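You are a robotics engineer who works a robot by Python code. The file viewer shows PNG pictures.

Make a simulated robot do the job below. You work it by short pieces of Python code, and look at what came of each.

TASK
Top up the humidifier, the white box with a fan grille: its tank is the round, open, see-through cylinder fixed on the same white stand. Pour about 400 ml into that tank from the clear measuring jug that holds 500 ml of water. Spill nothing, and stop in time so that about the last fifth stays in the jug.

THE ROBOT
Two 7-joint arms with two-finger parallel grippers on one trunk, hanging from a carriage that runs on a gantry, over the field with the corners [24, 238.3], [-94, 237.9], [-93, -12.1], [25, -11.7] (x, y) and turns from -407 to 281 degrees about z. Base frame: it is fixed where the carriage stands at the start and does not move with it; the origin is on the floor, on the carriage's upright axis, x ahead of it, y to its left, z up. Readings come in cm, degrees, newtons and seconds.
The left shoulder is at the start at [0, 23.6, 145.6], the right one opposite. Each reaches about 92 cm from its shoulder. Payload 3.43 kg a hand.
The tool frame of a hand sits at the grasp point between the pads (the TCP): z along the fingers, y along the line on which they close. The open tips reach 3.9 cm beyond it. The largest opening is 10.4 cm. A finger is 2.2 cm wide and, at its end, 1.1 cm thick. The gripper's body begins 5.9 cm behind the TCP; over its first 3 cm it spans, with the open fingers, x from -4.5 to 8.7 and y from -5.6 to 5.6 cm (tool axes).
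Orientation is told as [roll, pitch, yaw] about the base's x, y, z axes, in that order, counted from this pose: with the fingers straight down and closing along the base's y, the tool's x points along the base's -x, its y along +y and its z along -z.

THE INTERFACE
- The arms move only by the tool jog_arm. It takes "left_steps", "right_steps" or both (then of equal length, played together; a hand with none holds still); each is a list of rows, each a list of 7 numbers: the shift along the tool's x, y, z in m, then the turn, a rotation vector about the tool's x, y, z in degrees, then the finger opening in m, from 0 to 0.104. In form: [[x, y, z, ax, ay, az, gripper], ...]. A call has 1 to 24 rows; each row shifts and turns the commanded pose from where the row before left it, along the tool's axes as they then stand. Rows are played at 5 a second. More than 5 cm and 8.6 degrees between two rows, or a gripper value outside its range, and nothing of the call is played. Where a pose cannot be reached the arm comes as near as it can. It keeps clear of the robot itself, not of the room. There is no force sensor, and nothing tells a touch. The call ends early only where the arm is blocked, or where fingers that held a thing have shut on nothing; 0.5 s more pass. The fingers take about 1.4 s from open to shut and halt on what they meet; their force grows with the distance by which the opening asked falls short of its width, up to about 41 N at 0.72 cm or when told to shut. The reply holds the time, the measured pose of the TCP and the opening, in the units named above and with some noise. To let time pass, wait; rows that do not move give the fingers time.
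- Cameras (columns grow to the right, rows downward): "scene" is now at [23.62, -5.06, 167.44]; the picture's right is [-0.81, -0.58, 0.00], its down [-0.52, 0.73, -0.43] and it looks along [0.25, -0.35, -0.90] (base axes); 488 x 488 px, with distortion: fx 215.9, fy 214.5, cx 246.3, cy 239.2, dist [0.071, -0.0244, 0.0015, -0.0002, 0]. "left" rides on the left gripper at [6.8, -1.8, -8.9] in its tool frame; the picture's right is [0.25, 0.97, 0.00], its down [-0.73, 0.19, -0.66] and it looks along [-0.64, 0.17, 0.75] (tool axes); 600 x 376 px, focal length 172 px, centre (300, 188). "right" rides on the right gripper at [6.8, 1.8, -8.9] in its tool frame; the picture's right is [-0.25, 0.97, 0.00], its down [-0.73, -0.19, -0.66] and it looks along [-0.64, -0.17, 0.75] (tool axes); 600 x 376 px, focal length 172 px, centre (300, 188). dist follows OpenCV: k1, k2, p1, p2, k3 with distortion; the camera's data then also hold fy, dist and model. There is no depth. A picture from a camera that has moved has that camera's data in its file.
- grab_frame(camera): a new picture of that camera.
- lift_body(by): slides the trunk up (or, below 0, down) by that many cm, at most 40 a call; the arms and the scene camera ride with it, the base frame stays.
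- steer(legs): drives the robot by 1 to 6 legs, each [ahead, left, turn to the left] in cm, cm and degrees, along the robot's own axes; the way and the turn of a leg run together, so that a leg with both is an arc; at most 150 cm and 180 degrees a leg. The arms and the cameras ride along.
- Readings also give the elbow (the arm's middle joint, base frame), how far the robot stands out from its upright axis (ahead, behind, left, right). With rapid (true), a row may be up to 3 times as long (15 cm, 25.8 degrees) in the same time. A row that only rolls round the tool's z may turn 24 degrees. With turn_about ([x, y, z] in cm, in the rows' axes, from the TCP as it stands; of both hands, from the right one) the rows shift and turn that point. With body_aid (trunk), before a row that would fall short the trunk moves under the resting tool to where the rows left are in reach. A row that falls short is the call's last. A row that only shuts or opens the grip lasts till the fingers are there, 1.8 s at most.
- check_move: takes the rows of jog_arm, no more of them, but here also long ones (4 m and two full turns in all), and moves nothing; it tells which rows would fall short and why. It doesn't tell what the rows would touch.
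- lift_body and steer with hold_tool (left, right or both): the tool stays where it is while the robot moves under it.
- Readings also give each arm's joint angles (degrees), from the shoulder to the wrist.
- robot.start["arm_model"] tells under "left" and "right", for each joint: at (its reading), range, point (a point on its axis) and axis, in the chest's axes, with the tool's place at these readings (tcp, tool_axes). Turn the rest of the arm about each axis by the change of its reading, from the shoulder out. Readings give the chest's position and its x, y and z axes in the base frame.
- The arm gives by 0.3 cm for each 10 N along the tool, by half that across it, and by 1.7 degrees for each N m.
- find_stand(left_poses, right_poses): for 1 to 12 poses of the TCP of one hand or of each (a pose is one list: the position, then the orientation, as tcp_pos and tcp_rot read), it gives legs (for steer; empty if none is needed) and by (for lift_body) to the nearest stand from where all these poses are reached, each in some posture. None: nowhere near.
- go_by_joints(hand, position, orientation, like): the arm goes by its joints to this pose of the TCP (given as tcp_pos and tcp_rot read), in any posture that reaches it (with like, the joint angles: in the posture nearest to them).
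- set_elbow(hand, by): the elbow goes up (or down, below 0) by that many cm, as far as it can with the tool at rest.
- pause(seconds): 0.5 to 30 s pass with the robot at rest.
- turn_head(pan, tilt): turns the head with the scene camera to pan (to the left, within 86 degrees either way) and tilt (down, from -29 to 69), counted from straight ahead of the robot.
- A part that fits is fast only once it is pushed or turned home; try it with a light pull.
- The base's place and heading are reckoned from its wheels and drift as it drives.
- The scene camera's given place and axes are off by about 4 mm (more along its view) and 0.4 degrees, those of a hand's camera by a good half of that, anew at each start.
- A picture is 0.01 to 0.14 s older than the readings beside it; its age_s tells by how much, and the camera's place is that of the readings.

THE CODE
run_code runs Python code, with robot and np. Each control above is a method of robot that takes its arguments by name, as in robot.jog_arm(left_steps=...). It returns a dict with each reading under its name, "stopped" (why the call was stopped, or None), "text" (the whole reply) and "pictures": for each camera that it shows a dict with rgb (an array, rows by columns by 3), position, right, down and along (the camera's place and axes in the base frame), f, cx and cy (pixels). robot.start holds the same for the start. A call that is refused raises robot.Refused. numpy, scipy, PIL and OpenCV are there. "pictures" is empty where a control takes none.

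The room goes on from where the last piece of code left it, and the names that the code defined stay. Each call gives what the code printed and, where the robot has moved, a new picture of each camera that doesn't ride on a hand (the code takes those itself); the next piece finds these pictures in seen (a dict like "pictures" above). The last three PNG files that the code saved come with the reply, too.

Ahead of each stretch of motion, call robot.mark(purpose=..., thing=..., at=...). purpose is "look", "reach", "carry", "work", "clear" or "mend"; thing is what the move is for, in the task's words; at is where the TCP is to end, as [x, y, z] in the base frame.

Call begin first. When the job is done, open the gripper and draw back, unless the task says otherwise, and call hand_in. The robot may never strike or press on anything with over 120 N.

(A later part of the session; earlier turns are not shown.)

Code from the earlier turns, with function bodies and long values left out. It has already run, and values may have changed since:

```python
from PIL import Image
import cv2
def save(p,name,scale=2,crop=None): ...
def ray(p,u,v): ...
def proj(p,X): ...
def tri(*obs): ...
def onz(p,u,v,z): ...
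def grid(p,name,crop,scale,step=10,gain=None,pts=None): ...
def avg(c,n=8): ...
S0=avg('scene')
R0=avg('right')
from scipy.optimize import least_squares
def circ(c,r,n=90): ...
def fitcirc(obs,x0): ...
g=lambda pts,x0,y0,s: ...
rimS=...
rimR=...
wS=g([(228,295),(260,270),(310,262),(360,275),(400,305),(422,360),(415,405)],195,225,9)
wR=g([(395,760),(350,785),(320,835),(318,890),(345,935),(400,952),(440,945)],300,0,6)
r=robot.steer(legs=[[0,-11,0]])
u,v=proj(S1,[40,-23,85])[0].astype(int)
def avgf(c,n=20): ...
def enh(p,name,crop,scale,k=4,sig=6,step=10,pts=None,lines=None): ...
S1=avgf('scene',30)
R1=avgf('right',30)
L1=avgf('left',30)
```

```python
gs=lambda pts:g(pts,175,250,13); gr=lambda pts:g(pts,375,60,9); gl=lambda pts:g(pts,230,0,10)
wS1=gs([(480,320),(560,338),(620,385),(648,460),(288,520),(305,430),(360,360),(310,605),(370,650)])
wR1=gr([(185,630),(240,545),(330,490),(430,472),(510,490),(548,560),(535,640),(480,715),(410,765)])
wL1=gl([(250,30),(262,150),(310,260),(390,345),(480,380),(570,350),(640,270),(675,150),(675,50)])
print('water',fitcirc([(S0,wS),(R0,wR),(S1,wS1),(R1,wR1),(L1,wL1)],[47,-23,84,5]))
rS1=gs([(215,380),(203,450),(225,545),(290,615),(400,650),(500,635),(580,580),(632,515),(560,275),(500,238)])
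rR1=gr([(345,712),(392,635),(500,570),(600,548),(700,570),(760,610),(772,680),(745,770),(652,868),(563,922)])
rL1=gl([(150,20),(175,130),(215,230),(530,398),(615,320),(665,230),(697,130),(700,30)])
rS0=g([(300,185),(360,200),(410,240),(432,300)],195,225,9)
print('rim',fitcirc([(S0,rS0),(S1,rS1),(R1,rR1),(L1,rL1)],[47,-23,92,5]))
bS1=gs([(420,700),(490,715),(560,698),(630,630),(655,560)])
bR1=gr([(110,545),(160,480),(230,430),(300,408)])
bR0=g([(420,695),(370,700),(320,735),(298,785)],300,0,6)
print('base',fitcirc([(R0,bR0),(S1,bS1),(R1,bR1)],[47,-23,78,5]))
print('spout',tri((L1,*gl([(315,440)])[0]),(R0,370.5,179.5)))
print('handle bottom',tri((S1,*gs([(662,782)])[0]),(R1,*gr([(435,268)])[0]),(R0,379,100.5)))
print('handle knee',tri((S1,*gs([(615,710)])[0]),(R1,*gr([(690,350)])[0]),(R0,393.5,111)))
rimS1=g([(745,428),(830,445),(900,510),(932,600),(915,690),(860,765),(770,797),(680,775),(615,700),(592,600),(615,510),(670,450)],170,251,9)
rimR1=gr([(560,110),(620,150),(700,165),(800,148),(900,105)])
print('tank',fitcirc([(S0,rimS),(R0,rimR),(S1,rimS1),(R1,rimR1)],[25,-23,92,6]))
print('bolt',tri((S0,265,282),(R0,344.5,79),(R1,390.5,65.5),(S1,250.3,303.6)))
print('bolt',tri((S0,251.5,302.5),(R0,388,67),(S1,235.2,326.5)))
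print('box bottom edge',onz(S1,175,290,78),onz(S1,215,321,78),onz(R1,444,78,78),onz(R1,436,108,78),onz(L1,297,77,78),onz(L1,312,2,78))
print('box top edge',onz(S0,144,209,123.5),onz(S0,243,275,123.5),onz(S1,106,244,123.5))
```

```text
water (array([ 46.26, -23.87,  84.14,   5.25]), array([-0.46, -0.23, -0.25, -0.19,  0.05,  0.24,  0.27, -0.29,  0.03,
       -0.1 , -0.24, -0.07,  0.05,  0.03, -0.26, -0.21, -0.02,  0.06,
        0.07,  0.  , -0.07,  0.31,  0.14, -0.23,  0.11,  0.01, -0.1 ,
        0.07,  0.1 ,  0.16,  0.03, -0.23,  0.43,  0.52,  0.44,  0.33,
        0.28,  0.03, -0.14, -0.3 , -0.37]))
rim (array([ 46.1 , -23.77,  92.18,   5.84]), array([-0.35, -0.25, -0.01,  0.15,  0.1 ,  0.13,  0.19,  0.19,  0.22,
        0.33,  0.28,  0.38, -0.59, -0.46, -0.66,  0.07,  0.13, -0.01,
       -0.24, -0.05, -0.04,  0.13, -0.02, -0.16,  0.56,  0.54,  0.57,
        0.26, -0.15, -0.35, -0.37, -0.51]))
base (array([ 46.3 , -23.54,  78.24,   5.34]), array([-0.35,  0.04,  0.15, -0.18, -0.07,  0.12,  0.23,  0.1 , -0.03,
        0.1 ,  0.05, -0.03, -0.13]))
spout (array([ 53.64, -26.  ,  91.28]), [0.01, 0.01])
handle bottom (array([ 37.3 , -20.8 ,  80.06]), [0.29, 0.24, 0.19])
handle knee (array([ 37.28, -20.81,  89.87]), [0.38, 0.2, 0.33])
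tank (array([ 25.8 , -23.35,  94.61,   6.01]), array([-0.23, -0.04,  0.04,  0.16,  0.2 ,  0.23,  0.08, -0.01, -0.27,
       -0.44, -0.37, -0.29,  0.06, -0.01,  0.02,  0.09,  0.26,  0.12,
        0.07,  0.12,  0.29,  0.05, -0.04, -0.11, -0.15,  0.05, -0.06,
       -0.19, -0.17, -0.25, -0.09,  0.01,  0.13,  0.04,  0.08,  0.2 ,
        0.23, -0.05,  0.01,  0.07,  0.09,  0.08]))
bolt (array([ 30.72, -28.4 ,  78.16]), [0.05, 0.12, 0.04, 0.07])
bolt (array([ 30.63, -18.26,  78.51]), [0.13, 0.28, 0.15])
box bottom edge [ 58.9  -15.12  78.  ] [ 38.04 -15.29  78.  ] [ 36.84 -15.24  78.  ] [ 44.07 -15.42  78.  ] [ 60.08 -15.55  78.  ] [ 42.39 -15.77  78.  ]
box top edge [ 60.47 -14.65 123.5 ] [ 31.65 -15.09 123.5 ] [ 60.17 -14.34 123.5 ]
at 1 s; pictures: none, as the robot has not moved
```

```python
from scipy.spatial.transform import Rotation as Rot, Slerp
AM=robot.start['arm_model']['right']
RB=np.diag([-1.,1,-1])
def rpy2R(r): return Rot.from_euler('xyz',r,degrees=True).as_matrix()@RB
def R2rpy(R): return Rot.from_matrix(R@RB).as_euler('xyz',degrees=True)
def fk(q,chest,am=AM):
    R=np.eye(3);t=np.zeros(3);pts=[]
    for i in range(7):
        a=np.array(am['axis'][i]);a=a/np.linalg.norm(a);p=np.array(am['point'][i])
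        pts.append(R@p+t+chest)
        Ri=Rot.from_rotvec(a*np.radians(q[i]-am['at'][i])).as_matrix()
        t=t+R@(p-Ri@p);R=R@Ri
    return R@np.array(am['tcp'])+t+chest,R@np.array(am['tool_axes']).T,np.array(pts)
LO=np.array(AM['range'])[:,0];HI=np.array(AM['range'])[:,1]
def ik(p,R,q0,chest,w=0.003):
    def f(q):
        P_,R_,_=fk(q,chest)
        return np.r_[P_-p,Rot.from_matrix(R.T@R_).as_rotvec()*30,w*(q-q0)]
    s=least_squares(f,np.clip(q0,LO+.01,HI-.01),bounds=(LO,HI))
    return s.x,np.linalg.norm(s.fun[:6])
def side(head,tilt=0,up=1,pitch=0):
    # tool z horizontal at heading 'head', camera up; tilt = pouring roll
    z=np.array([np.cos(np.radians(head)),np.sin(np.radians(head)),0]);x=np.array([0,0,1.*up]);y=np.cross(z,x)
    R=np.stack([x,y,z],1)
    return R@Rot.from_euler('z',tilt,degrees=True).as_matrix()@Rot.from_euler('y',-pitch*up,degrees=True).as_matrix()
st=r
chest=np.array(st['chest position']);q0=np.array(st['right_joint angles'])
print(fk(q0,chest)[0],st['right_tcp_pos'])
Rg=side(82);pg=np.array([37.3,-20.8,86.5])-2.5*Rg[:,2]
print(pg,R2rpy(Rg),side(82,30)[:,1])
rng=np.random.default_rng(0)
for up in (1,-1):
  for dz in (0,-5):
    for k in range(5):
        qq=q0 if k==0 else rng.uniform(LO,HI)
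        q,e=ik(pg,side(82,0,up),qq,chest+[0,0,dz]);print(up,dz,q.round(0),round(e,2))
print(robot.find_stand(right_poses=[list(pg)+list(R2rpy(Rg)),[13,-24,112]+list(R2rpy(side(82,75)))])['text'])
enh(S1,'s.png',(0,110,135,270),6,k=0)
enh(S1,'s2.png',(280,110,400,260),6,k=0)
```

```text
[ 27.40268489 -49.66110371 119.50959571] [27.21, -49.72, 119.38]
solution.py:74: UserWarning: Gimbal lock detected. Setting third angle to zero since it is not possible to uniquely determine all angles.
[ 36.95206725 -23.27567017  86.5       ] [98. 90.  0.] [ 0.8575973  -0.12052744 -0.5       ]
1 0 [ 30.  27. -13.  32. 164. 164. 144.] 15.66
1 0 [ 30.  27. -13.  32. 164. 164. 144.] 15.66
1 0 [  10.  124.   95.  147.  -90.   64. -172.] 46.76
1 0 [  17.   15.   -8.   42. -136.  119. -172.] 0.11
1 0 [-107.  124.   95.  136.   28.   76.  156.] 44.15
1 -5 [ 30.  10.  34.   2. 164. 164. 143.] 15.59
1 -5 [  17.   -3.   10.   52. -136.  121. -162.] 0.01
1 -5 [  17.   -1.    6.   55. -136.  121. -162.] 0.01
1 -5 [  17.    6.  -10.   64. -136.  121. -161.] 0.01
1 -5 [  23.    2.  -13.   84. -164. -164. -172.] 31.68
-1 0 [ 30.  27. -13.  32. 164. 164. -36.] 15.66
-1 0 [  17.   50.  -26.    2.  120. -115. -116.] 0.03
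-1 0 [  17.    9.   22.    8.  123. -118. -101.] 0.01
-1 0 [107. 109.  95. 147.  42. -56. 172.] 45.33
-1 0 [107. 109.  95. 147.  42. -56. 172.] 45.33
-1 -5 [ 30.  10.  34.   2. 164. 164. -37.] 15.59
-1 -5 [  17.    7.  -11.   65. -136.  121.   19.] 0.01
-1 -5 [  17.   -2.    9.   53.  127. -121.  -79.] 0.01
-1 -5 [ 30.  10.  34.   2. 164. 164. -37.] 15.59
-1 -5 [  17.   -9.   53.    2.  124. -119.  -95.] 0.01
legs: [[0.0, 0.0, -15.0]]
by: -20.0
at 1 s; pictures: scene, s.png, s2.png
```

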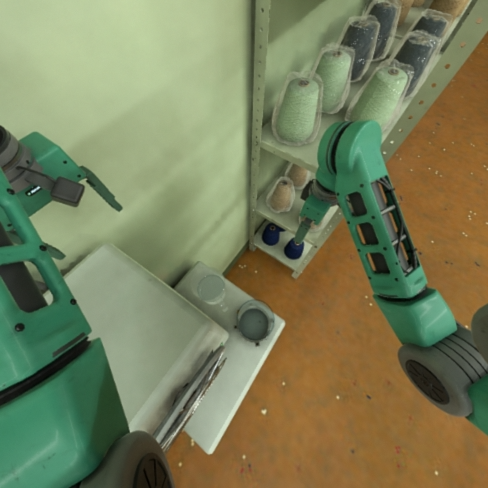

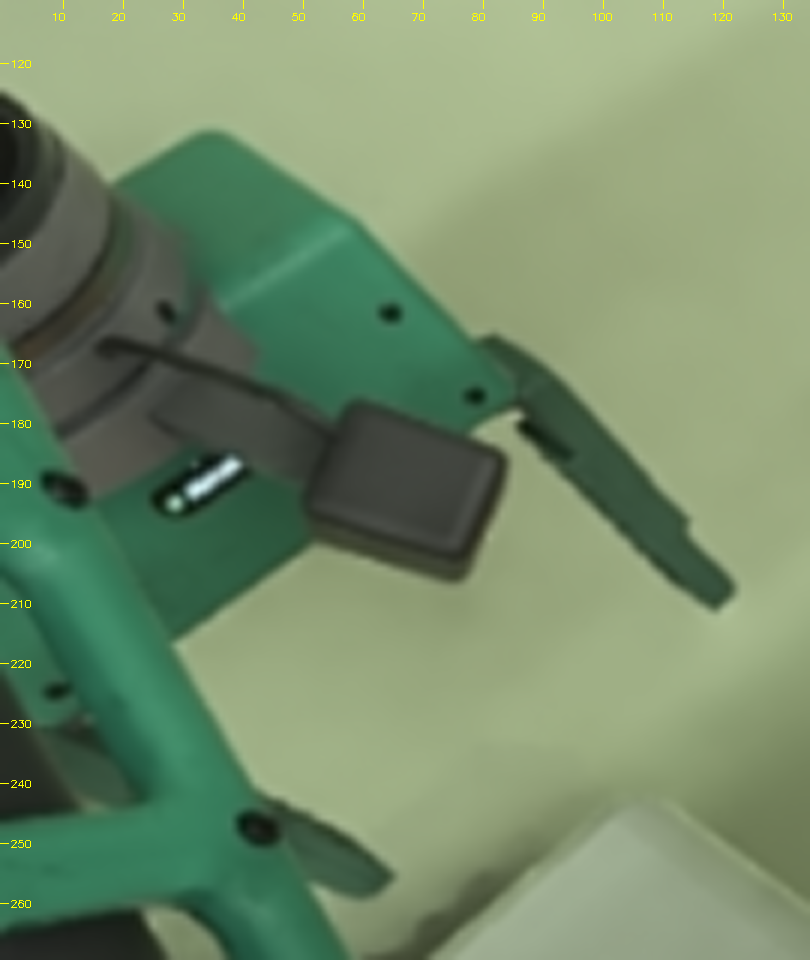

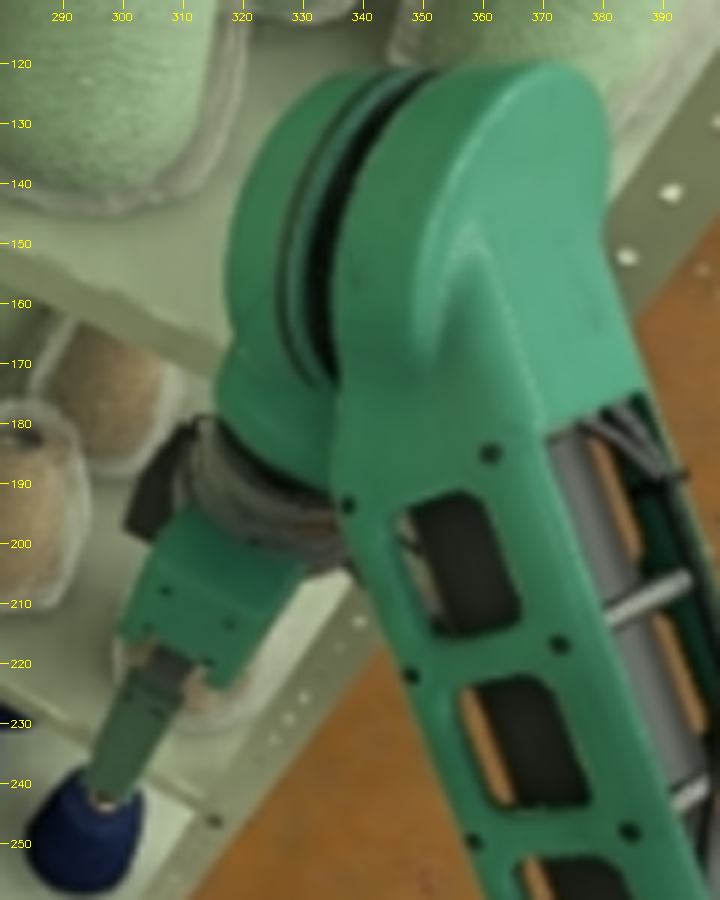

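```python
import warnings;warnings.filterwarnings('ignore')
def pose(p,R): return [float(v) for v in list(p)+list(R2rpy(R))]
def rowto(p0,R0_,p1,R1_,gap):
    return [float(v) for v in list(R0_.T@(np.array(p1)-p0)/100)+list(Rot.from_matrix(R0_.T@R1_).as_rotvec(degrees=True))+[gap]]
pc=np.array(st['right_tcp_pos']);Rc=rpy2R(st['right_tcp_rot'])
for pit in (0,3,10,20):
    Rg=side(82,0,1,pit);pg=np.array([37.3,-20.8,86.5])-2.5*Rg[:,2]
    print(pit,Rg[:,2].round(2),R2rpy(Rg).round(1),robot.find_stand(right_poses=[pose(pg,Rg)])['text'].replace('\n',' '))
    print('   ',robot.check_move(right_steps=[rowto(pc,Rc,pg,Rg,.104)])['text'])
# lip in tool frame
lipT=np.array([5.3,17.2,2.5])
for dz in (0,-5):
  qg,e=ik(np.array([36.95,-23.3,86.5]),side(82),np.array([17,0,10,50,125,-120,100.]),chest+[0,0,dz]);print('grasp',dz,qg.round(),e)
  for hd in (82,100,120):
    q=qg.copy()
    for tl,lz in ((0,111),(25,105),(50,99),(65,97.5),(80,97)):
        R=side(hd,tl);u=side(hd)[:,1];lip=np.array([25.8,-23.35,lz])-2*u;p=lip-R@lipT
        q,e=ik(p,R,q,chest+[0,0,dz]);print(dz,hd,tl,p.round(1),q.round(),round(e,2),fk(q,chest+[0,0,dz])[2][3].round(), robot.find_stand(right_poses=[pose(p,R)])['text'].replace('\n',' ') if dz==0 else '')
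```

```text
0 [0.14 0.99 0.  ] [98. 90.  0.] legs: [] by: -20.0
    right hand would fall short: row 1 (row 1: joint 2, 3, 6 at its end (1 is at the shoulder); short by 42.2 cm and 122.0 degrees; another posture of the arm reaches the last pose; with body_aid the robot looks for a place from which the rows are in reach)
3 [ 0.14  0.99 -0.05] [ -0.  87. -98.] legs: [] by: -20.0
    right hand would fall short: row 1 (row 1: joint 2, 3, 6 at its end (1 is at the shoulder); short by 42.1 cm and 121.0 degrees; another posture of the arm reaches the last pose; with body_aid the robot looks for a place from which the rows are in reach)
10 [ 0.14  0.98 -0.17] [  0.  80. -98.] legs: [] by: -20.0
    right hand would fall short: row 1 (row 1: joint 2, 3, 6 at its end (1 is at the shoulder); short by 41.6 cm and 116.0 degrees; another posture of the arm reaches the last pose; with body_aid the robot looks for a place from which the rows are in reach)
20 [ 0.13  0.93 -0.34] [  0.  70. -98.] legs: [] by: -10.0
    right hand would fall short: row 1 (row 1: joint 2, 3, 6 at its end (1 is at the shoulder); short by 40.6 cm and 110.0 degrees; another posture of the arm reaches the last pose; with body_aid the robot looks for a place from which the rows are in reach)
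grasp 0 [  17.   11.    1.   35.  124. -119.   87.] 0.0023740436024238857
0 82 0 [  6.4 -23.2 105.7] [  39.  -66.   21.  111.  148. -164.  135.] 5.63 [-18. -19. 125.] legs: [[-8.07, -1.14, 0.0]] by: 0.0
0 82 25 [  5.8 -23.1 107.5] [  39.  -66.   16.  117.  150. -164.  162.] 6.03 [-19. -19. 126.] legs: [] by: 10.0
0 82 50 [  8.5 -23.4 108.8] [  33.  -66.   17.  117.  138. -146.  172.] 6.25 [-20. -21. 126.] legs: [[-8.07, -1.14, 0.0]] by: 0.0
0 82 65 [ 11.5 -23.9 110.8] [  22.  -66.   15.  120.  129. -124.  172.] 8.25 [-23. -25. 126.] legs: [[-7.5, 0.0, 0.0]] by: 0.0
0 82 80 [ 15.3 -24.4 113. ] [  9. -66.  12. 123. 126. -99. 172.] 11.64 [-25. -30. 126.] legs: [[-7.5, 0.0, 0.0]] by: 0.0
0 100 0 [  7.3 -29.1 105.7] [  25.  -66.   41.   94.  147. -164.  138.] 10.82 [-17. -26. 123.] legs: [[0.0, 0.0, 15.0]] by: 10.0
0 100 25 [  6.7 -29.3 107.5] [  24.  -66.   36.  102.  149. -164.  166.] 11.35 [-18. -26. 123.] legs: [[14.43, -1.01, 0.0]] by: 10.0
0 100 50 [  9.4 -28.8 108.8] [  22.  -66.   40.   95.  139. -151.  172.] 12.1 [-17. -27. 123.] legs: [[0.0, 0.0, 15.0]] by: 10.0
0 100 65 [ 12.4 -28.3 110.8] [  16.  -66.   41.   94.  132. -135.  172.] 14.46 [-17. -29. 123.] legs: [[14.43, -1.01, 0.0]] by: 10.0
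0 100 80 [ 16.2 -27.6 113. ] [   8.  -66.   43.   91.  129. -118.  172.] 17.98 [-17. -32. 123.] legs: [] by: -30.0
0 120 0 [ 10.4 -35.1 105.7] [  26.  -66.   95.   24.  121. -164.  110.] 15.21 [ -3. -33. 127.] legs: [[0.0, 0.0, 30.0]] by: 10.0
0 120 25 [  9.9 -35.4 107.5] [  25.  -66.   95.   25.  123. -164.  137.] 16.6 [ -3. -33. 127.] legs: [[21.93, -0.97, 0.0]] by: 10.0
0 120 50 [ 12.2 -34.1 108.8] [  20.  -66.   95.   29.  131. -164.  170.] 15.81 [ -3. -33. 127.] legs: [[21.93, -0.97, 0.0]] by: 10.0
0 120 65 [ 14.9 -32.6 110.8] [  21.  -66.   95.   28.  127. -161.  172.] 16.71 [ -3. -33. 127.] legs: [] by: -40.0
0 120 80 [ 18.2 -30.6 113. ] [  17.  -66.   95.   29.  121. -148.  172.] 19.69 [ -3. -33. 127.] legs: [] by: -30.0
grasp -5 [  17.   -3.   10.   52.  127. -121.  100.] 0.00016392844010060928
-5 82 0 [  6.4 -23.2 105.7] [  38.  -66.   12.  125.  153. -164.  142.] 5.88 [-20. -19. 121.] 
-5 82 25 [  5.8 -23.1 107.5] [  37.  -66.    8.  131.  154. -164.  169.] 6.23 [-21. -18. 122.] 
-5 82 50 [  8.5 -23.4 108.8] [  29.  -66.    6.  132.  136. -139.  172.] 7.08 [-23. -21. 123.] 
-5 82 65 [ 11.5 -23.9 110.8] [  18.  -66.    3.  137.  128. -116.  172.] 9.22 [-26. -26. 123.] 
-5 82 80 [ 15.3 -24.4 113. ] [  3. -66.  -3. 142. 124. -90. 172.] 12.48 [-29. -33. 125.] 
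-5 100 0 [  7.3 -29.1 105.7] [  23.  -66.   32.  110.  153. -164.  147.] 11.3 [-19. -26. 119.] 
-5 100 25 [  6.7 -29.3 107.5] [  23.  -66.   28.  115.  154. -164.  172.] 11.78 [-20. -26. 119.] 
-5 100 50 [  9.4 -28.8 108.8] [  18.  -66.   26.  115.  138. -143.  172.] 13.55 [-21. -27. 119.] 
-5 100 65 [ 12.4 -28.3 110.8] [  11.  -66.   23.  118.  131. -124.  172.] 16.07 [-23. -30. 120.] 
-5 100 80 [ 16.2 -27.6 113. ] [  -1.  -66.   16.  125.  128. -102.  172.] 19.46 [-25. -34. 121.] 
-5 120 0 [ 10.4 -35.1 105.7] [  12.  -66.   54.   90.  150. -164.  145.] 18.5 [-14. -31. 117.] 
-5 120 25 [  9.9 -35.4 107.5] [  11.  -66.   49.   96.  152. -164.  172.] 19.13 [-16. -31. 117.] 
-5 120 50 [ 12.2 -34.1 108.8] [  17.  -66.   95.   33.  137. -164.  172.] 18.62 [ -3. -33. 122.] 
-5 120 65 [ 14.9 -32.6 110.8] [  17.  -66.   95.   32.  131. -157.  172.] 20.16 [ -3. -33. 122.] 
-5 120 80 [ 18.2 -30.6 113. ] [  13.  -66.   95.   32.  125. -145.  172.] 23.09 [ -4. -33. 122.]
at 1 s; pictures: scene
```

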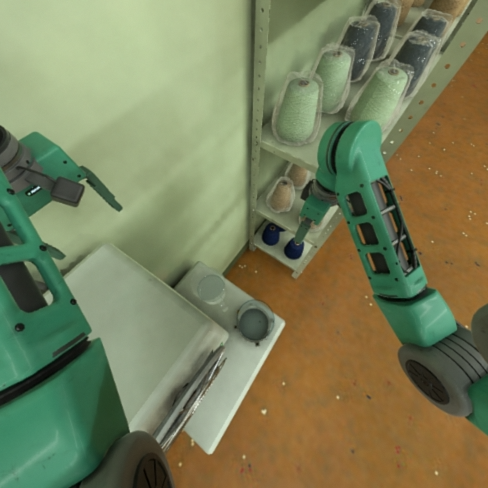

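```python
from scipy.optimize import minimize
def best(p,R,q0,chest):
    def con(x):
        P_,R_,_=fk(x[:7],chest);return np.r_[P_-p,Rot.from_matrix(R.T@R_).as_rotvec()*30]
    q,e=ik(p,R,q0,chest)
    if e>0.3: return q,-e
    s=minimize(lambda x:-x[7],np.r_[q,0],constraints=[{'type':'eq','fun':con},{'type':'ineq','fun':lambda x:np.r_[x[:7]-LO-x[7],HI-x[:7]-x[7]]}],method='SLSQP',options={'maxiter':40})
    return s.x[:7],s.x[7]
for bx,dz in ((0,12),(0,16),(-10,12),(-20,12),(-10,-14),(-20,-5)):
  for nm,up,qi in (('up/flip',1,[17,-20,10,60,125,-120,100.]),('down/flip',-1,[17,-20,10,60,125,-120,-80.])):
    q=np.array(qi);out=[]
    for tl,lz in ((25,105),(55,98),(80,97)):
        hd=80;R=side(hd,tl);u=side(hd)[:,1];lip=np.array([25.8,-23.35,lz])-2*u;p=lip-R@lipT
        q,m=best(p,side(hd,tl,up),q,chest+[bx,0,dz]);out.append((tl,q.round().astype(int).tolist(),round(m,1)))
    print(bx,dz,nm,*out,sep='\n     ')
print('shelf post',tri((R0,18.5,139.5),(R1,79,120.5)),tri((R0,189.5,78),(R1,218,69)))
```

```text
0
     12
     up/flip
     (25, [49, -66, 44, 71, 134, -164, 140], np.float64(-4.4))
     (55, [47, -66, 48, 70, 137, -162, 172], np.float64(-2.9))
     (80, [38, -66, 95, 11, 126, -144, 172], np.float64(-5.2))
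0
     12
     down/flip
     (25, [49, -66, 44, 71, 134, -164, -40], np.float64(-4.4))
     (55, [47, -66, 46, 73, 139, -164, -5], np.float64(-2.7))
     (80, [43, -68, 55, 73, 148, -166, 32], np.float64(-2.0))
0
     16
     up/flip
     (25, [77, -66, 92, 2, 92, -156, 103], np.float64(-0.5))
     (55, [60, -66, 94, 2, 106, -150, 137], np.float64(-0.9))
     (80, [42, -66, 95, 10, 122, -145, 172], np.float64(-1.9))
0
     16
     down/flip
     (25, [77, -66, 92, 2, 92, -156, -77], np.float64(-0.5))
     (55, [60, -66, 94, 2, 106, -150, -43], np.float64(-0.9))
     (80, [43, -66, 95, 10, 122, -146, -7], np.float64(-1.9))
-10
     12
     up/flip
     (25, [37, -50, 30, 78, 135, -148, 140], np.float64(15.6))
     (55, [32, -58, 53, 62, 131, -139, 164], np.float64(8.3))
     (80, [25, -65, 95, 20, 125, -126, 172], np.float64(-1.9))
-10
     12
     down/flip
     (25, [37, -50, 30, 78, 135, -148, -40], np.float64(15.6))
     (55, [32, -44, 23, 84, 135, -142, -9], np.float64(22.4))
     (80, [27, -37, 21, 88, 135, -135, 22], np.float64(29.2))
-20
     12
     up/flip
     (25, [23, -31, 19, 77, 129, -127, 134], np.float64(34.7))
     (55, [21, -47, 72, 30, 126, -123, 153], np.float64(19.5))
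     (80, [19, -40, 92, 2, 125, -118, 172], np.float64(-1.0))
-20
     12
     down/flip
     (25, [23, -31, 19, 77, 129, -127, -46], np.float64(34.7))
     (55, [21, -31, 28, 70, 129, -125, -15], np.float64(34.8))
     (80, [19, -31, 45, 57, 129, -122, 13], np.float64(34.8))
-10
     -14
     up/flip
     (25, [32, -66, 23, 133, 148, -145, 172], np.float64(-1.7))
     (55, [16, -66, 21, 132, 128, -109, 172], np.float64(-7.6))
     (80, [-1, -66, 18, 134, 125, -76, 172], np.float64(-15.5))
-10
     -14
     down/flip
     (25, [37, -65, 23, 133, 163, -161, 9], np.float64(1.3))
     (55, [32, -55, 20, 134, 153, -146, 34], np.float64(11.4))
     (80, [27, -48, 32, 125, 146, -134, 60], np.float64(18.4))
-20
     -5
     up/flip
     (25, [23, -51, 35, 102, 135, -129, 157], np.float64(14.9))
     (55, [19, -66, 75, 70, 131, -120, 172], np.float64(-2.4))
     (80, [12, -66, 95, 42, 129, -104, 172], np.float64(-10.2))
-20
     -5
     down/flip
     (25, [23, -38, 12, 115, 136, -129, -20], np.float64(27.9))
     (55, [21, -37, 22, 108, 135, -126, 12], np.float64(29.0))
     (80, [19, -36, 40, 93, 134, -123, 40], np.float64(30.2))
shelf post (array([ 20.87, -76.55, 106.47]), [0.01, 0.01]) (array([ 20.94, -75.66,  60.51]), [0.02, 0.02])
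at 1 s; pictures: none, as the robot has not moved
```

```python
from scipy.spatial.transform import RotationSpline
def side(head,tilt=0,up=-1,pitch=0):
    z=np.array([np.cos(np.radians(head)),np.sin(np.radians(head)),0]);x=np.array([0,0,1.*up]);y=np.cross(z,x)
    R=np.stack([x,y,z],1)
    return R@Rot.from_euler('z',tilt,degrees=True).as_matrix()@Rot.from_euler('y',-pitch*up,degrees=True).as_matrix()
def rows_of(p0,R0_,poses,gaps):
    rows=[];gaps=np.broadcast_to(gaps,(len(poses),))
    for (p,R),gp in zip(poses,gaps):
        rows.append(rowto(p0,R0_,p,R,float(gp)));p0,R0_=np.array(p),R
    return rows
def lim(rows):
    a=np.array(rows);return (np.linalg.norm(a[:,:3],axis=1).max()*100).round(2),np.linalg.norm(a[:,3:6],axis=1).max().round(2),np.linalg.norm(a[:,3:6],axis=1).sum().round()
def bez(P_,s):
    P_=[np.array(p,float) for p in P_]
    while len(P_)>1:P_=[a+(b-a)*s for a,b in zip(P_[:-1],P_[1:])]
    return P_[0]
Rpre=side(80,0,-1,8);H=np.array([37.3,-20.8,86.8]);ppre=H-12.5*Rpre[:,2]
print(Rpre.round(2),ppre)
o,d=ray(S1,300.5,197);print('dark part',[ (Rc.T@(o+d*t-pc)).round(1) for t in (46,48,50,52,54)])
print('left cam px',proj(S1,L1['position']))
def path(hv,pv,n=24,roll=None):
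    Rv=side(hv,0,-1,pv)
    def L(a):
        R=Rv@Rot.from_euler('z',a,degrees=True).as_matrix()
        return Rot.from_matrix(Rc.T@R).magnitude(),Rot.from_matrix(R.T@Rpre).magnitude(),R
    a=min(range(-90,91,5),key=lambda a:sum(L(a)[:2]));l1,l2,Rv=L(a)
    sp=RotationSpline([0,l1/(l1+l2),1],Rot.from_matrix([Rc,Rv,Rpre]))
    ss=np.linspace(0,1,401);Rs=sp(ss);Ps=np.array([bez([pc,[33,-52,88],[34,-45,89.5],ppre],s) for s in ss])
    dl=np.maximum((Rs[:-1].inv()*Rs[1:]).magnitude()*57.3/8.6,np.linalg.norm(np.diff(Ps,axis=0),axis=1)/3.5)
    c=np.r_[0,np.cumsum(dl)];s=np.interp(np.linspace(0,c[-1],n+1)[1:],c,ss)
    return [(bez([pc,[33,-52,88],[34,-45,89.5],ppre],x),sp(x).as_matrix()) for x in s]
for hv,pv in ((-10,45),(-20,30),(-35,45),(-35,30),(-35,15),(-50,45),(-50,30),(-50,15),(-70,30),(-70,15)):
    rows=rows_of(pc,Rc,path(hv,pv),.104)
    print(hv,pv,lim(rows),robot.check_move(right_steps=rows)['text'][:260])
```

```text
[[-0.02 -0.98  0.17]
 [-0.14  0.17  0.98]
 [-0.99  0.   -0.14]] [ 35.15052193 -32.9902959   88.53966376]
dark part [array([ -3. ,   5.8, -12.3]), array([ -3.3,   4.6, -10.7]), array([-3.6,  3.3, -9.2]), array([-3.9,  2.1, -7.6]), array([-4.2,  0.9, -6.1])]
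left cam px [[ 69.87262863 193.00079018]]
-10 45 (np.float64(2.49), np.float64(6.13), np.float64(138.0)) right hand would fall short: row 7, 8, 9, 10, 11, 12, 13, 14, 15, 16, 17, 18, 19, 20, 21, 22, 23, 24 (row 7: joint 5 at its end (1 is at the shoulder); short by 0.3 cm and 1.0 degrees; another posture of the arm reaches the last pose; with body_aid the robot l
-20 30 (np.float64(2.79), np.float64(6.84), np.float64(160.0)) right hand would fall short: row 8, 9, 10, 11, 12, 13, 14, 15, 16, 17, 18, 19, 20, 21, 22, 23, 24 (row 8: joint 5 at its end (1 is at the shoulder); short by 2.1 cm and 6.0 degrees; another posture of the arm reaches the last pose; with body_aid the robot look
-35 45 (np.float64(2.73), np.float64(6.7), np.float64(155.0)) right hand would fall short: row 10, 11, 12, 13, 14, 15, 16, 17, 18, 19, 20, 21, 22, 23, 24 (row 10: joint 5 at its end (1 is at the shoulder); short by 1.7 cm and 5.0 degrees; another posture of the arm reaches the last pose; with body_aid the robot looks for
-35 30 (np.float64(2.98), np.float64(7.31), np.float64(172.0)) right hand would fall short: row 9, 12, 13, 14, 15, 16, 17, 18, 19, 20, 21, 22, 23, 24 (row 9: joint 7 at its end (1 is at the shoulder); short by 2.5 cm and 7.0 degrees; another posture of the arm reaches the last pose; with body_aid the robot looks for a pla
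-35 15 (np.float64(3.26), np.float64(8.02), np.float64(191.0)) right hand would fall short: row 7, 8, 9, 10, 12, 13, 14, 15, 16, 17, 18, 19, 20, 21, 22, 23, 24 (row 7: joint 7 at its end (1 is at the shoulder); short by 0.4 cm and 2.0 degrees; another posture of the arm reaches the last pose; with body_aid the robot looks
-50 45 (np.float64(2.88), np.float64(7.07), np.float64(165.0)) right hand would fall short: row 11, 12, 13, 14, 15, 16, 17, 18, 19, 20, 21, 22, 23, 24 (row 11: joint 5 at its end (1 is at the shoulder); short by 0.7 cm and 4.0 degrees; another posture of the arm reaches the last pose; with body_aid the robot looks for a p
-50 30 (np.float64(3.17), np.float64(7.79), np.float64(185.0)) right hand would fall short: row 8, 9, 10, 13, 14, 15, 16, 17, 18, 19, 20, 21, 22, 23, 24 (row 8: joint 7 at its end (1 is at the shoulder); short by 1.8 cm and 5.0 degrees; another posture of the arm reaches the last pose; with body_aid the robot looks for a 
-50 15 (np.float64(3.5), np.float64(8.6), np.float64(205.0)) right hand would fall short: row 7, 8, 9, 10, 11, 15, 16, 17, 18, 19, 20, 21, 22, 23, 24 (row 7: joint 7 at its end (1 is at the shoulder); short by 1.4 cm and 5.0 degrees; another posture of the arm reaches the last pose; with body_aid the robot looks for a p
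-70 30 (np.float64(3.42), np.float64(8.4), np.float64(200.0)) right hand would fall short: row 9, 10, 15, 16, 17, 18, 19, 20, 21, 22, 23, 24 (row 9: joint 7 at its end (1 is at the shoulder); short by 2.6 cm and 8.0 degrees; another posture of the arm reaches the last pose; with body_aid the robot looks for a place from 
-70 15 (np.float64(3.68), np.float64(9.33), np.float64(223.0)) right hand would fall short: row 8, 9, 10, 11, 12, 13, 14, 15, 16, 17, 18, 19, 20, 21, 22, 23, 24 (row 8: joint 7 at its end (1 is at the shoulder); short by 1.9 cm and 7.0 degrees; another posture of the arm reaches the last pose; with body_aid the robot look
at 1 s; pictures: scene
```

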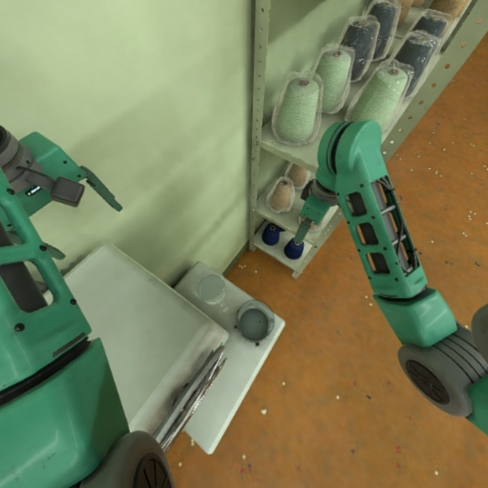

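```python
def sim(poses,q,chest,show=2):
    for i,(p,R) in enumerate(poses):
        q,e=ik(np.array(p),R,q,chest)
        if i%show==show-1: print(i+1,np.round(p,1),R[:,2].round(2),q.round(),round(e,2))
    return q
sim(path(-50,45),q0,chest)
for qi in ([17,-20,40,40,125,-120,-80.],[17,-20,40,40,-136,120,20.]):
    qp,e=ik(ppre,Rpre,np.array(qi),chest);print('goal',qp.round(),e)
    poses=[]
    for s in np.linspace(0,1,25)[1:]:
        p,R,pts=fk(q0+(qp-q0)*s,chest);poses.append((p,R))
        if len(poses)%2==0: print(p.round(),R[:,2].round(2),pts[5].round(),np.linalg.norm(np.cross(p-pc,(ppre-pc)/np.linalg.norm(ppre-pc))).round())
    rows=rows_of(pc,Rc,poses,.104)
    print(lim(rows),robot.check_move(right_steps=rows)['text'][:300])
```

```text
2 [ 28.3 -50.  113.7] [ 0.1  -0.16 -0.98] [ 26. -55.  66. 106. 122. 137.  99.] 0.0
4 [ 29.4 -50.1 108.1] [ 0.23 -0.34 -0.91] [ 20. -55.  49. 113. 132. 107. 121.] 0.0
6 [ 30.5 -49.9 102.7] [ 0.36 -0.49 -0.79] [ 13. -55.  37. 113. 132.  80. 142.] 0.0
8 [ 31.7 -48.9  97.2] [ 0.54 -0.53 -0.65] [  9. -53.  28. 108. 128.  54. 161.] 0.0
10 [ 32.7 -47.2  93.3] [ 0.69 -0.36 -0.62] [ 16. -52.  25. 103. 151.  30. 148.] 0.0
12 [ 33.3 -45.6  91.4] [ 0.76 -0.13 -0.63] [ 13. -66.  52.  82. 164.  19. 143.] 3.82
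14 [ 33.7 -43.9  90.3] [ 0.77  0.12 -0.63] [  6. -66.  53.  78. 164.  15. 149.] 8.95
16 [ 34.1 -42.1  89.6] [ 0.73  0.35 -0.59] [ -1. -66.  53.  74. 164.   7. 158.] 13.94
18 [ 34.3 -40.2  89.2] [ 0.63  0.57 -0.52] [ -6. -66.  60.  59. 162.  -9. 172.] 18.45
20 [ 34.6 -38.2  88.9] [ 0.51  0.76 -0.42] [-15. -66.  53.  67. 164. -10. 172.] 22.85
22 [ 34.9 -35.8  88.7] [ 0.35  0.89 -0.29] [-22. -66.  49.  71. 164. -12. 172.] 27.21
24 [ 35.2 -33.   88.5] [ 0.17  0.98 -0.14] [-29. -66.  50.  68. 164. -19. 172.] 31.21
goal [  32.   -6.   30.   30.  117. -129.  -83.] 0.001364764959414355
[ 26. -57. 116.] [-0.11 -0.3  -0.95] [ 29. -51. 136.] 8.0
[ 28. -64. 114.] [-0.12 -0.58 -0.81] [ 30. -51. 132.] 15.0
[ 31. -69. 114.] [-0.01 -0.78 -0.62] [ 31. -52. 127.] 20.0
[ 36. -72. 113.] [ 0.19 -0.88 -0.44] [ 32. -53. 122.] 24.0
[ 42. -72. 112.] [ 0.45 -0.85 -0.28] [ 33. -54. 118.] 28.0
[ 48. -69. 110.] [ 0.7  -0.69 -0.17] [ 33. -54. 114.] 30.0
[ 53. -63. 107.] [ 0.9  -0.42 -0.12] [ 33. -54. 109.] 30.0
[ 55. -56. 103.] [ 0.99 -0.09 -0.11] [ 33. -54. 105.] 28.0
[ 54. -49.  99.] [ 0.95  0.27 -0.11] [ 33. -55. 101.] 24.0
[ 50. -42.  95.] [ 0.79  0.6  -0.13] [ 33. -54.  98.] 17.0
[ 43. -36.  92.] [ 0.51  0.85 -0.14] [ 32. -54.  95.] 9.0
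[ 35. -33.  89.] [ 0.17  0.98 -0.14] [ 31. -54.  92.] 0.0
(np.float64(4.63), np.float64(16.67), np.float64(378.0)) every row is in reach
goal [  32.   -6.   31.   30. -156.  129.    4.] 0.002106306816128996
[ 23. -56. 117.] [-0.28 -0.27 -0.92] [ 29. -51. 136.] 8.0
[ 18. -61. 117.] [-0.55 -0.46 -0.69] [ 30. -51. 132.] 14.0
[ 15. -64. 120.] [-0.75 -0.57 -0.34] [ 31. -52. 127.] 16.0
[ 14. -65. 124.] [-0.82 -0.56  0.07] [ 32. -53. 122.] 15.0
[ 17. -63. 128.] [-0.75 -0.46  0.48] [ 33. -54. 118.] 11.0
[ 22. -60. 131.] [-0.54 -0.28  0.79] [ 33. -54. 114.] 4.0
[ 28. -55. 130.] [-0.26 -0.03  0.97] [ 33. -54. 109.] 3.0
[ 34. -49. 126.] [0.04 0.25 0.97] [ 33. -54. 105.] 9.0
[ 39. -43. 119.] [0.28 0.52 0.81] [ 33. -55. 101.] 12.0
[ 41. -38. 109.] [0.39 0.76 0.52] [ 33. -54.  98.] 12.0
[ 40. -35.  98.] [0.35 0.92 0.18] [ 32. -54.  95.] 7.0
[ 35. -33.  89.] [ 0.17  0.98 -0.14] [ 31. -54.  92.] 0.0
(np.float64(5.66), np.float64(12.31), np.float64(281.0)) every row is in reach
at 1 s; pictures: scene
```

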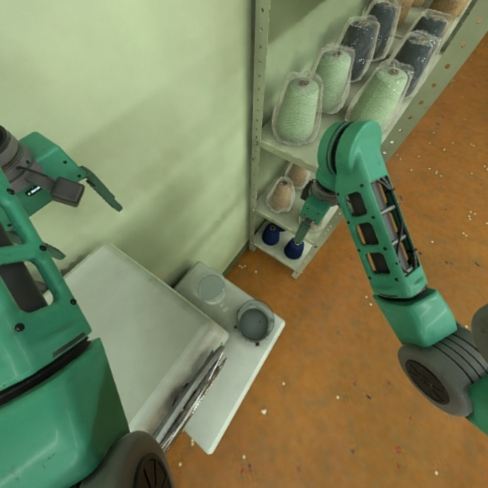

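```python
AX=np.array(AM['axis']);AX/=np.linalg.norm(AX,axis=1)[:,None];PT=np.array(AM['point']);AT=np.array(AM['at'])
def fkv(Q,chest):
    n=len(Q);R=np.tile(np.eye(3),(n,1,1));t=np.zeros((n,3))
    for i in range(7):
        Ri=Rot.from_rotvec(np.outer(np.radians(Q[:,i]-AT[i]),AX[i])).as_matrix()
        t=t+np.einsum('nij,nj->ni',R,PT[i]-Ri@PT[i]);R=R@Ri
    return R@np.array(AM['tcp'])+t+chest,R@np.array(AM['tool_axes']).T
Rpre=side(79,0,-1,7);H=np.array([37.3,-20.8,87.0]);ppre=H-12*Rpre[:,2]
res={}
for nm,qi in (('flip',[17,-20,20,60,125,-120,-80.]),('plus',[17,-20,20,60,-136,120,20.])):
    qp,e=ik(ppre,Rpre,np.array(qi),chest);print(nm,qp.round())
    def Qf(x,ss,qp=qp): return q0+np.outer(ss,qp-q0)+np.sin(np.pi*np.outer(ss,[1,2,3,4]))@x.reshape(4,7)
    ss=np.linspace(0,1,37)
    def f(x):
        Q=Qf(x,ss);Pp,Rr=fkv(Q,chest);Rs=Rot.from_matrix(Rr)
        m=np.minimum(12,np.minimum(ss,1-ss)*80)[:,None]
        return np.r_[(Rs[:-1].inv()*Rs[1:]).as_rotvec(degrees=True).ravel()/8,np.diff(Pp,axis=0).ravel()/3,np.diff(Q,axis=0).ravel()/20,(np.maximum(0,Q-HI+m)+np.maximum(0,LO+m-Q)).ravel()/4]
    x=least_squares(f,np.zeros(28)).x
    Q=Qf(x,ss);Pp,Rr=fkv(Q,chest);res[nm]=(Qf,x)
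    for i in range(0,37,3): print(Pp[i].round(),Rr[i][:,2].round(2),(Pp[i]-21.4*Rr[i][:,2]).round(),Q[i].round())
    Pp,Rr=fkv(Qf(x,np.linspace(0,1,25)[1:]),chest)
    rows=rows_of(pc,Rc,list(zip(Pp,Rr)),.104)
    print(lim(rows),np.linalg.norm(np.diff(Pp,axis=0),axis=1).sum(),robot.check_move(right_steps=rows)['text'][:300])
```

```text
flip [  32.   -2.   15.   45.  119. -130.  -79.]
[ 27. -50. 120.] [ 0. -0. -1.] [ 27. -50. 141.] [ 29. -65.  94.  89. 106. 164.  76.]
[ 29. -51. 117.] [ 0.01 -0.3  -0.95] [ 29. -45. 137.] [ 20. -58.  78.  98. 107. 142.  72.]
[ 31. -53. 115.] [ 0.16 -0.54 -0.82] [ 28. -41. 133.] [ 14. -54.  62. 107. 111. 117.  68.]
[ 33. -54. 114.] [ 0.37 -0.67 -0.64] [ 25. -40. 128.] [ 12. -53.  46. 115. 118.  87.  61.]
[ 34. -54. 112.] [ 0.61 -0.65 -0.45] [ 21. -40. 122.] [ 16. -54.  32. 120. 127.  54.  52.]
[ 35. -53. 110.] [ 0.81 -0.54 -0.25] [ 18. -42. 115.] [ 23. -54.  22. 119. 135.  19.  40.]
[ 35. -51. 108.] [ 0.93 -0.36 -0.03] [ 15. -43. 108.] [ 30. -50.  17. 112. 143. -16.  26.]
[ 36. -48. 105.] [ 0.97 -0.13  0.18] [ 15. -45. 101.] [ 36. -43.  14.  99. 148. -48.  11.]
[ 36. -44. 102.] [0.93 0.14 0.33] [ 16. -47.  95.] [ 39. -33.  12.  84. 152. -77.  -4.]
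[ 36. -41.  99.] [0.83 0.42 0.37] [ 19. -50.  91.] [  40.  -23.   11.   71.  152. -101.  -19.]
[ 36. -37.  96.] [0.66 0.69 0.29] [ 22. -52.  90.] [  39.  -14.   11.   60.  146. -117.  -36.]
[ 36. -34.  92.] [0.45 0.89 0.11] [ 26. -53.  90.] [  36.   -7.   12.   51.  135. -126.  -56.]
[ 35. -32.  88.] [ 0.19  0.97 -0.12] [ 31. -53.  91.] [  32.   -2.   15.   45.  119. -130.  -79.]
(np.float64(2.56), np.float64(15.5), np.float64(361.0)) 42.90787157252759 every row is in reach
plus [  32.   -2.   14.   45. -154.  130.    7.]
[ 27. -50. 120.] [ 0. -0. -1.] [ 27. -50. 141.] [ 29. -65.  94.  89. 106. 164.  76.]
[ 28. -51. 117.] [-0.18 -0.36 -0.91] [ 32. -43. 137.] [ 15. -59.  88.  86.  86. 157.  77.]
[ 29. -51. 116.] [-0.26 -0.69 -0.67] [ 35. -37. 131.] [  4. -52.  79.  81.  65. 152.  75.]
[ 30. -51. 116.] [-0.3 -0.9 -0.3] [ 36. -32. 122.] [ -4. -43.  66.  75.  43. 151.  71.]
[ 31. -50. 115.] [-0.28 -0.95  0.13] [ 37. -30. 112.] [ -7. -34.  52.  68.  20. 152.  65.]
[ 31. -48. 113.] [-0.18 -0.83  0.53] [ 35. -30. 102.] [ -7. -26.  39.  61.  -2. 152.  59.]
[ 32. -45. 112.] [-0.02 -0.57  0.82] [ 32. -33.  94.] [ -2. -20.  28.  55. -25. 152.  53.]
[ 32. -42. 110.] [ 0.14 -0.23  0.96] [ 29. -38.  90.] [  6. -16.  20.  51. -50. 152.  46.]
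[ 33. -39. 108.] [0.28 0.13 0.95] [ 27. -42.  87.] [ 16. -12.  14.  49. -76. 152.  37.]
[ 34. -37. 104.] [0.36 0.47 0.81] [ 26. -47.  87.] [  25.   -8.   11.   48. -103.  152.   27.]
[ 35. -34. 100.] [0.38 0.74 0.55] [ 27. -50.  88.] [  31.   -5.   10.   47. -125.  148.   17.]
[ 35. -33.  94.] [0.31 0.92 0.23] [ 28. -53.  89.] [  33.   -3.   12.   46. -142.  141.   11.]
[ 35. -32.  88.] [ 0.19  0.97 -0.12] [ 31. -53.  91.] [  32.   -2.   14.   45. -154.  130.    7.]
(np.float64(2.87), np.float64(13.21), np.float64(294.0)) 39.475600936690185 every row is in reach
at 1 s; pictures: scene
```

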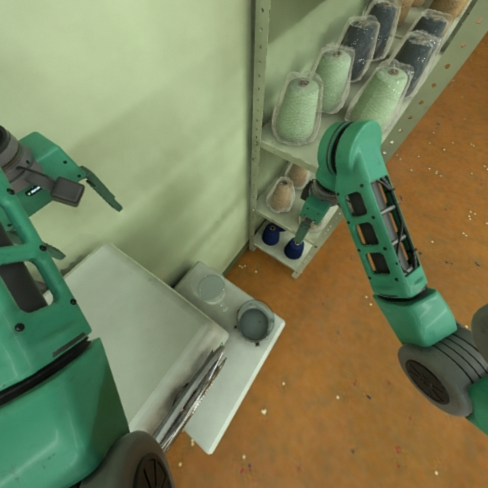

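```python
qp,e=ik(ppre,Rpre,np.array([17,-20,20,60,-136,120,20.]),chest)
def Qf(x,ss): return q0+np.outer(ss,qp-q0)+np.sin(np.pi*np.outer(ss,[1,2,3,4]))@x.reshape(4,7)
def f(x):
    Q=Qf(x,ss);Pp,Rr=fkv(Q,chest);Rs=Rot.from_matrix(Rr);W=Pp-21.4*Rr[:,:,2]
    m=np.minimum(12,np.minimum(ss,1-ss)*80)[:,None]
    ylim=np.interp(ss,[0,.7,1],[-45,-43,ppre[1]])
    return np.r_[(Rs[:-1].inv()*Rs[1:]).as_rotvec(degrees=True).ravel()/5,np.diff(Pp,axis=0).ravel()/3,np.diff(Q,axis=0).ravel()/20,(np.maximum(0,Q-HI+m)+np.maximum(0,LO+m-Q)).ravel()/4,
                 np.maximum(0,W[:,1]+46),np.maximum(0,Pp[:,1]-ylim),np.maximum(0,91-W[:,2])]
x=least_squares(f,np.zeros(28)).x
Q=Qf(x,ss);Pp,Rr=fkv(Q,chest)
for i in range(0,37,3): print(Pp[i].round(),Rr[i][:,2].round(2),(Pp[i]-21.4*Rr[i][:,2]).round(),Q[i].round(),fk(Q[i],chest)[2][3].round())
TANK=np.array([25.8,-23.35,94.65])
def handpts(gap):
    pts=[(a,b,c) for a in (-2.2,0,2.2) for b in (-5.6,0,5.6) for c in (-5.9,-8,-11)]
    pts+=[(a,s*(gap/2+b),c) for a in (-1.1,1.1) for s in (-1,1) for b,c in ((0,3.9),(1.1,3.9),(1.7,0),(1.9,-5))]
    pts+=[(a,1.8+b,c) for a in (5,9) for b in (-2,2) for c in (-7,-11)]
    pts+=[(-4.5,b,c) for b in (-3,3) for c in (-7,-11)]
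    pts+=[(6*np.cos(t),6*np.sin(t),c) for t in np.arange(0,6.28,.5) for c in (-16,-21,-27)]
    return np.array(pts,float)
def clear(p,R,gap):
    X=handpts(gap)@R.T+p
    def box(lo,hi): return np.linalg.norm(np.maximum(0,np.maximum(np.array(lo)-X,X-np.array(hi))),axis=1).min()
    dr=np.linalg.norm(X[:,:2]-TANK[:2],axis=1)-6.05;dz=X[:,2]-TANK[2]
    dt=np.where(dz>0,np.hypot(np.maximum(dr,0),dz),dr).min()
    return np.array([dt,box([16,-30.7,0],[61,16,78.2]),box([31,-15.3,78],[61,16,124]),box([19,-200,0],[62,-75,200])])
dense=np.linspace(0,1,601);Pd,Rd=fkv(Qf(x,dense),chest);Rs=Rot.from_matrix(Rd)
c=np.r_[0,np.cumsum((Rs[:-1].inv()*Rs[1:]).magnitude()*57.3)];print(c[-1])
wts=np.r_[.5,np.ones(int(np.ceil(c[-1]/8.3-1.6))),.7,.4];sN=np.interp(np.cumsum(wts)/wts.sum()*c[-1],c,dense)
Pn,Rn=fkv(Qf(x,sN),chest);way=list(zip(Pn,Rn));way[-1]=(ppre,Rpre)
print(len(way),lim(rows_of(pc,Rc,way,.04)),np.min([clear(p,R,4) for p,R in way],0))
def tilted(R0_,hd,tl):
    ax=np.array([np.cos(np.radians(hd)),np.sin(np.radians(hd)),0]);return Rot.from_rotvec(ax*np.radians(tl)).as_matrix()@R0_
Pk,Rk=fkv(Qf(x,np.linspace(0,1,13)[1:]),chest)
pg=H-2.5*Rpre[:,2];u=-Rpre[:,1];lipT=Rpre.T@(H+17.2*u+[0,0,4.8]-pg)
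for back in (15,20,25):
    seq=list(zip(Pk,Rk))+[(pg,Rpre),(pg+[0,-1,10],Rpre),(pg+[-2,-1,19.5],Rpre)]
    for tl,lz in ((25,107),(55,98),(70,97),(85,97)):
        R=tilted(Rpre,79,tl);seq.append((np.array([25.8+back,-23.35,lz])-2*u-R@lipT,R))
    print(back,robot.check_move(right_steps=rows_of(pc,Rc,seq,.04))['text'][:300])
for hd in (73,75,77,79,81):
    R=side(hd,0,-1,7);print(hd,clear(H-2.5*R[:,2],R,3).round(2))
```

```text
[ 27. -50. 120.] [ 0. -0. -1.] [ 27. -50. 141.] [ 29. -65.  94.  89. 106. 164.  76.] [ -3. -32. 127.]
[ 27. -55. 117.] [-0.23 -0.33 -0.92] [ 31. -48. 137.] [ 24. -56.  89.  82.  86. 157.  75.] [ -1. -34. 125.]
[ 26. -60. 117.] [-0.43 -0.6  -0.67] [ 35. -47. 132.] [ 19. -46.  79.  75.  65. 152.  72.] [  1. -34. 123.]
[ 26. -62. 118.] [-0.59 -0.74 -0.31] [ 39. -46. 125.] [ 17. -34.  65.  70.  41. 151.  67.] [  3. -35. 120.]
[ 27. -62. 119.] [-0.65 -0.75  0.12] [ 41. -46. 117.] [ 16. -23.  49.  68.  17. 152.  61.] [  4. -35. 118.]
[ 28. -60. 120.] [-0.57 -0.63  0.52] [ 40. -46. 109.] [ 16. -15.  33.  67.  -6. 152.  56.] [  4. -36. 116.]
[ 29. -55. 120.] [-0.38 -0.42  0.82] [ 38. -47. 103.] [ 18. -10.  20.  67. -29. 152.  51.] [  3. -35. 114.]
[ 31. -50. 119.] [-0.15 -0.12  0.98] [ 34. -48.  98.] [ 22.  -8.  12.  68. -52. 151.  45.] [  2. -35. 114.]
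[ 33. -45. 117.] [0.06 0.23 0.97] [ 32. -50.  96.] [ 27.  -7.   8.  67. -78. 152.  37.] [  2. -35. 113.]
[ 35. -42. 112.] [0.23 0.54 0.81] [ 30. -53.  95.] [  32.   -5.    6.   64. -104.  152.   27.] [  2. -36. 113.]
[ 37. -39. 105.] [0.33 0.78 0.53] [ 30. -55.  94.] [  35.   -3.    7.   59. -126.  150.   18.] [  4. -37. 114.]
[ 37. -35.  97.] [0.31 0.93 0.2 ] [ 30. -55.  93.] [  35.   -2.   10.   53. -143.  142.   11.] [  5. -37. 114.]
[ 35. -32.  88.] [ 0.19  0.97 -0.12] [ 31. -53.  91.] [  32.   -2.   14.   45. -154.  130.    7.] [  6. -38. 114.]
280.2045955262648
36 (np.float64(3.64), np.float64(8.1), np.float64(280.0)) [ 2.29356699  8.69534091 12.66881212  7.73902752]
15 every row is in reach
20 every row is in reach
25 every row is in reach
73 [-0.87  1.02  3.28 24.32]
75 [-0.53  1.02  3.36 24.23]
77 [-0.19  1.02  3.43 24.17]
79 [ 0.15  1.02  3.51 24.14]
81 [ 0.49  1.02  3.59 24.11]
at 1 s; pictures: scene
```

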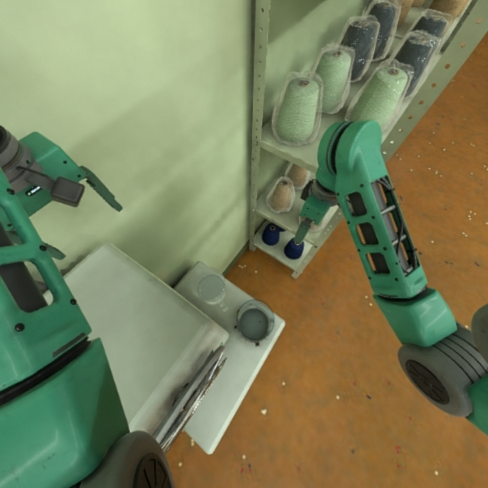

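```python
Rpre=side(82,0,-1,7);ppre=H-12*Rpre[:,2]
qp,e=ik(ppre,Rpre,qp,chest);print(qp.round(),e)
x=least_squares(f,x).x
Pd,Rd=fkv(Qf(x,dense),chest);Rs=Rot.from_matrix(Rd)
c=np.r_[0,np.cumsum((Rs[:-1].inv()*Rs[1:]).magnitude()*57.3)]
sN=np.interp(np.cumsum(wts)/wts.sum()*c[-1],c,dense)
Pn,Rn=fkv(Qf(x,sN),chest);way=list(zip(Pn,Rn));way[-1]=(ppre,Rpre)
gaps=np.interp(np.arange(len(way)),[0,14],[.1,.03])
rows=rows_of(pc,Rc,way,gaps)
cl=np.min([clear(p,R,g_*100) for (p,R),g_ in zip(way,gaps)],0);print(lim(rows),cl)
t1=robot.check_move(right_steps=rows_of(pc,Rc,way[1::2],.03))['text'];t2=robot.check_move(right_steps=rows[:22])['text'];print(t1,t2)
def cur(r): return np.array(r['right_tcp_pos']),rpy2R(r['right_tcp_rot'])
if t1.startswith('every') and t2.startswith('every') and cl.min()>1.5:
    robot.mark(purpose='reach',thing='measuring jug',at=[37,-23.3,87.3])
    r=robot.jog_arm(right_steps=rows[:22]);print(r['text'],way[21][0])
    Rup=robot.grab_frame(camera='right')['pictures']['right'];save(Rup,'up.png',1.5)
    rows2=rows_of(*cur(r),way[22:],.03)
    t=robot.check_move(right_steps=rows2)['text'];print(t,lim(rows2))
    if r['stopped'] is None and t.startswith('every'):
        r=robot.jog_arm(right_steps=rows2);print(r['text'],ppre)
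        R2=avgf('right',20);S2=avgf('scene',20);save(R2,'r.png');enh(R2,'r2.png',(100,20,420,280),4,k=4,sig=10,step=20)
```

```text
[  31.    2.   13.   41. -157.  132.    4.] 0.00048217300293199787
(np.float64(3.65), np.float64(8.11), np.float64(280.0)) [ 3.19155346  8.69534091 12.96678105  7.34652277]
every row is in reach every row is in reach
t: 6.2
left_tcp_pos: [56.93, -15.49, 137.04]
left_tcp_rot: [0.0, 0.0, 0.0]
left_finger_gap: 10.39
left_joint angles: [-26.3, 57.7, 45.8, 14.7, 105.7, 164.0, 132.1]
left_elbow: [25.81, 0.29, 143.87]
right_tcp_pos: [32.08, -49.49, 119.24]
right_tcp_rot: [-173.6, 4.2, -97.1]
right_finger_gap: 3.0
right_joint angles: [21.7, -16.3, 33.4, 51.2, -63.1, 158.8, 37.6]
right_elbow: [3.15, -35.57, 115.46]
right joints allow a turn about the tool's z of: [130.0, -220.0]
trunk travel left (down, up): [-46.9, 17.1]
robot x, y, heading: [0.15, -10.83, -0.1]
stands out: [63.3, 12.2, 33.1, 43.7]
chest position: [0.0, -10.6, 145.29]
chest axes: [[1.0, -0.002, 0.0], [0.002, 1.0, 0.0], [0.0, 0.0, 1.0]]
head pan, tilt: [-54.4, 64.3] [ 31.83577629 -49.41228915 119.20282183]
every row is in reach (np.float64(3.65), np.float64(8.1), np.float64(106.0))
t: 9.5
left_tcp_pos: [56.92, -15.49, 137.04]
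left_tcp_rot: [0.0, 0.0, 0.0]
left_finger_gap: 10.39
left_joint angles: [-26.4, 57.7, 45.8, 14.7, 105.7, 164.0, 132.1]
left_elbow: [25.81, 0.29, 143.87]
right_tcp_pos: [35.53, -32.48, 88.37]
right_tcp_rot: [0.3, -83.1, 81.9]
right_finger_gap: 3.0
right_joint angles: [30.3, 4.5, 5.0, 49.1, -157.4, 133.3, 5.6]
right_elbow: [6.38, -38.13, 113.77]
right joints allow a turn about the tool's z of: [170.0, -170.0]
trunk travel left (down, up): [-46.6, 17.4]
robot x, y, heading: [0.15, -10.82, -0.1]
stands out: [63.3, 9.8, 33.1, 48.7]
chest position: [0.0, -10.6, 145.29]
chest axes: [[1.0, -0.002, 0.0001], [0.002, 1.0, 0.0], [-0.0001, 0.0, 1.0]]
head pan, tilt: [-54.4, 64.3] [ 35.64237129 -32.59464113  88.46243212]
at 10 s; pictures: scene, up.png, r.png, r2.png
```

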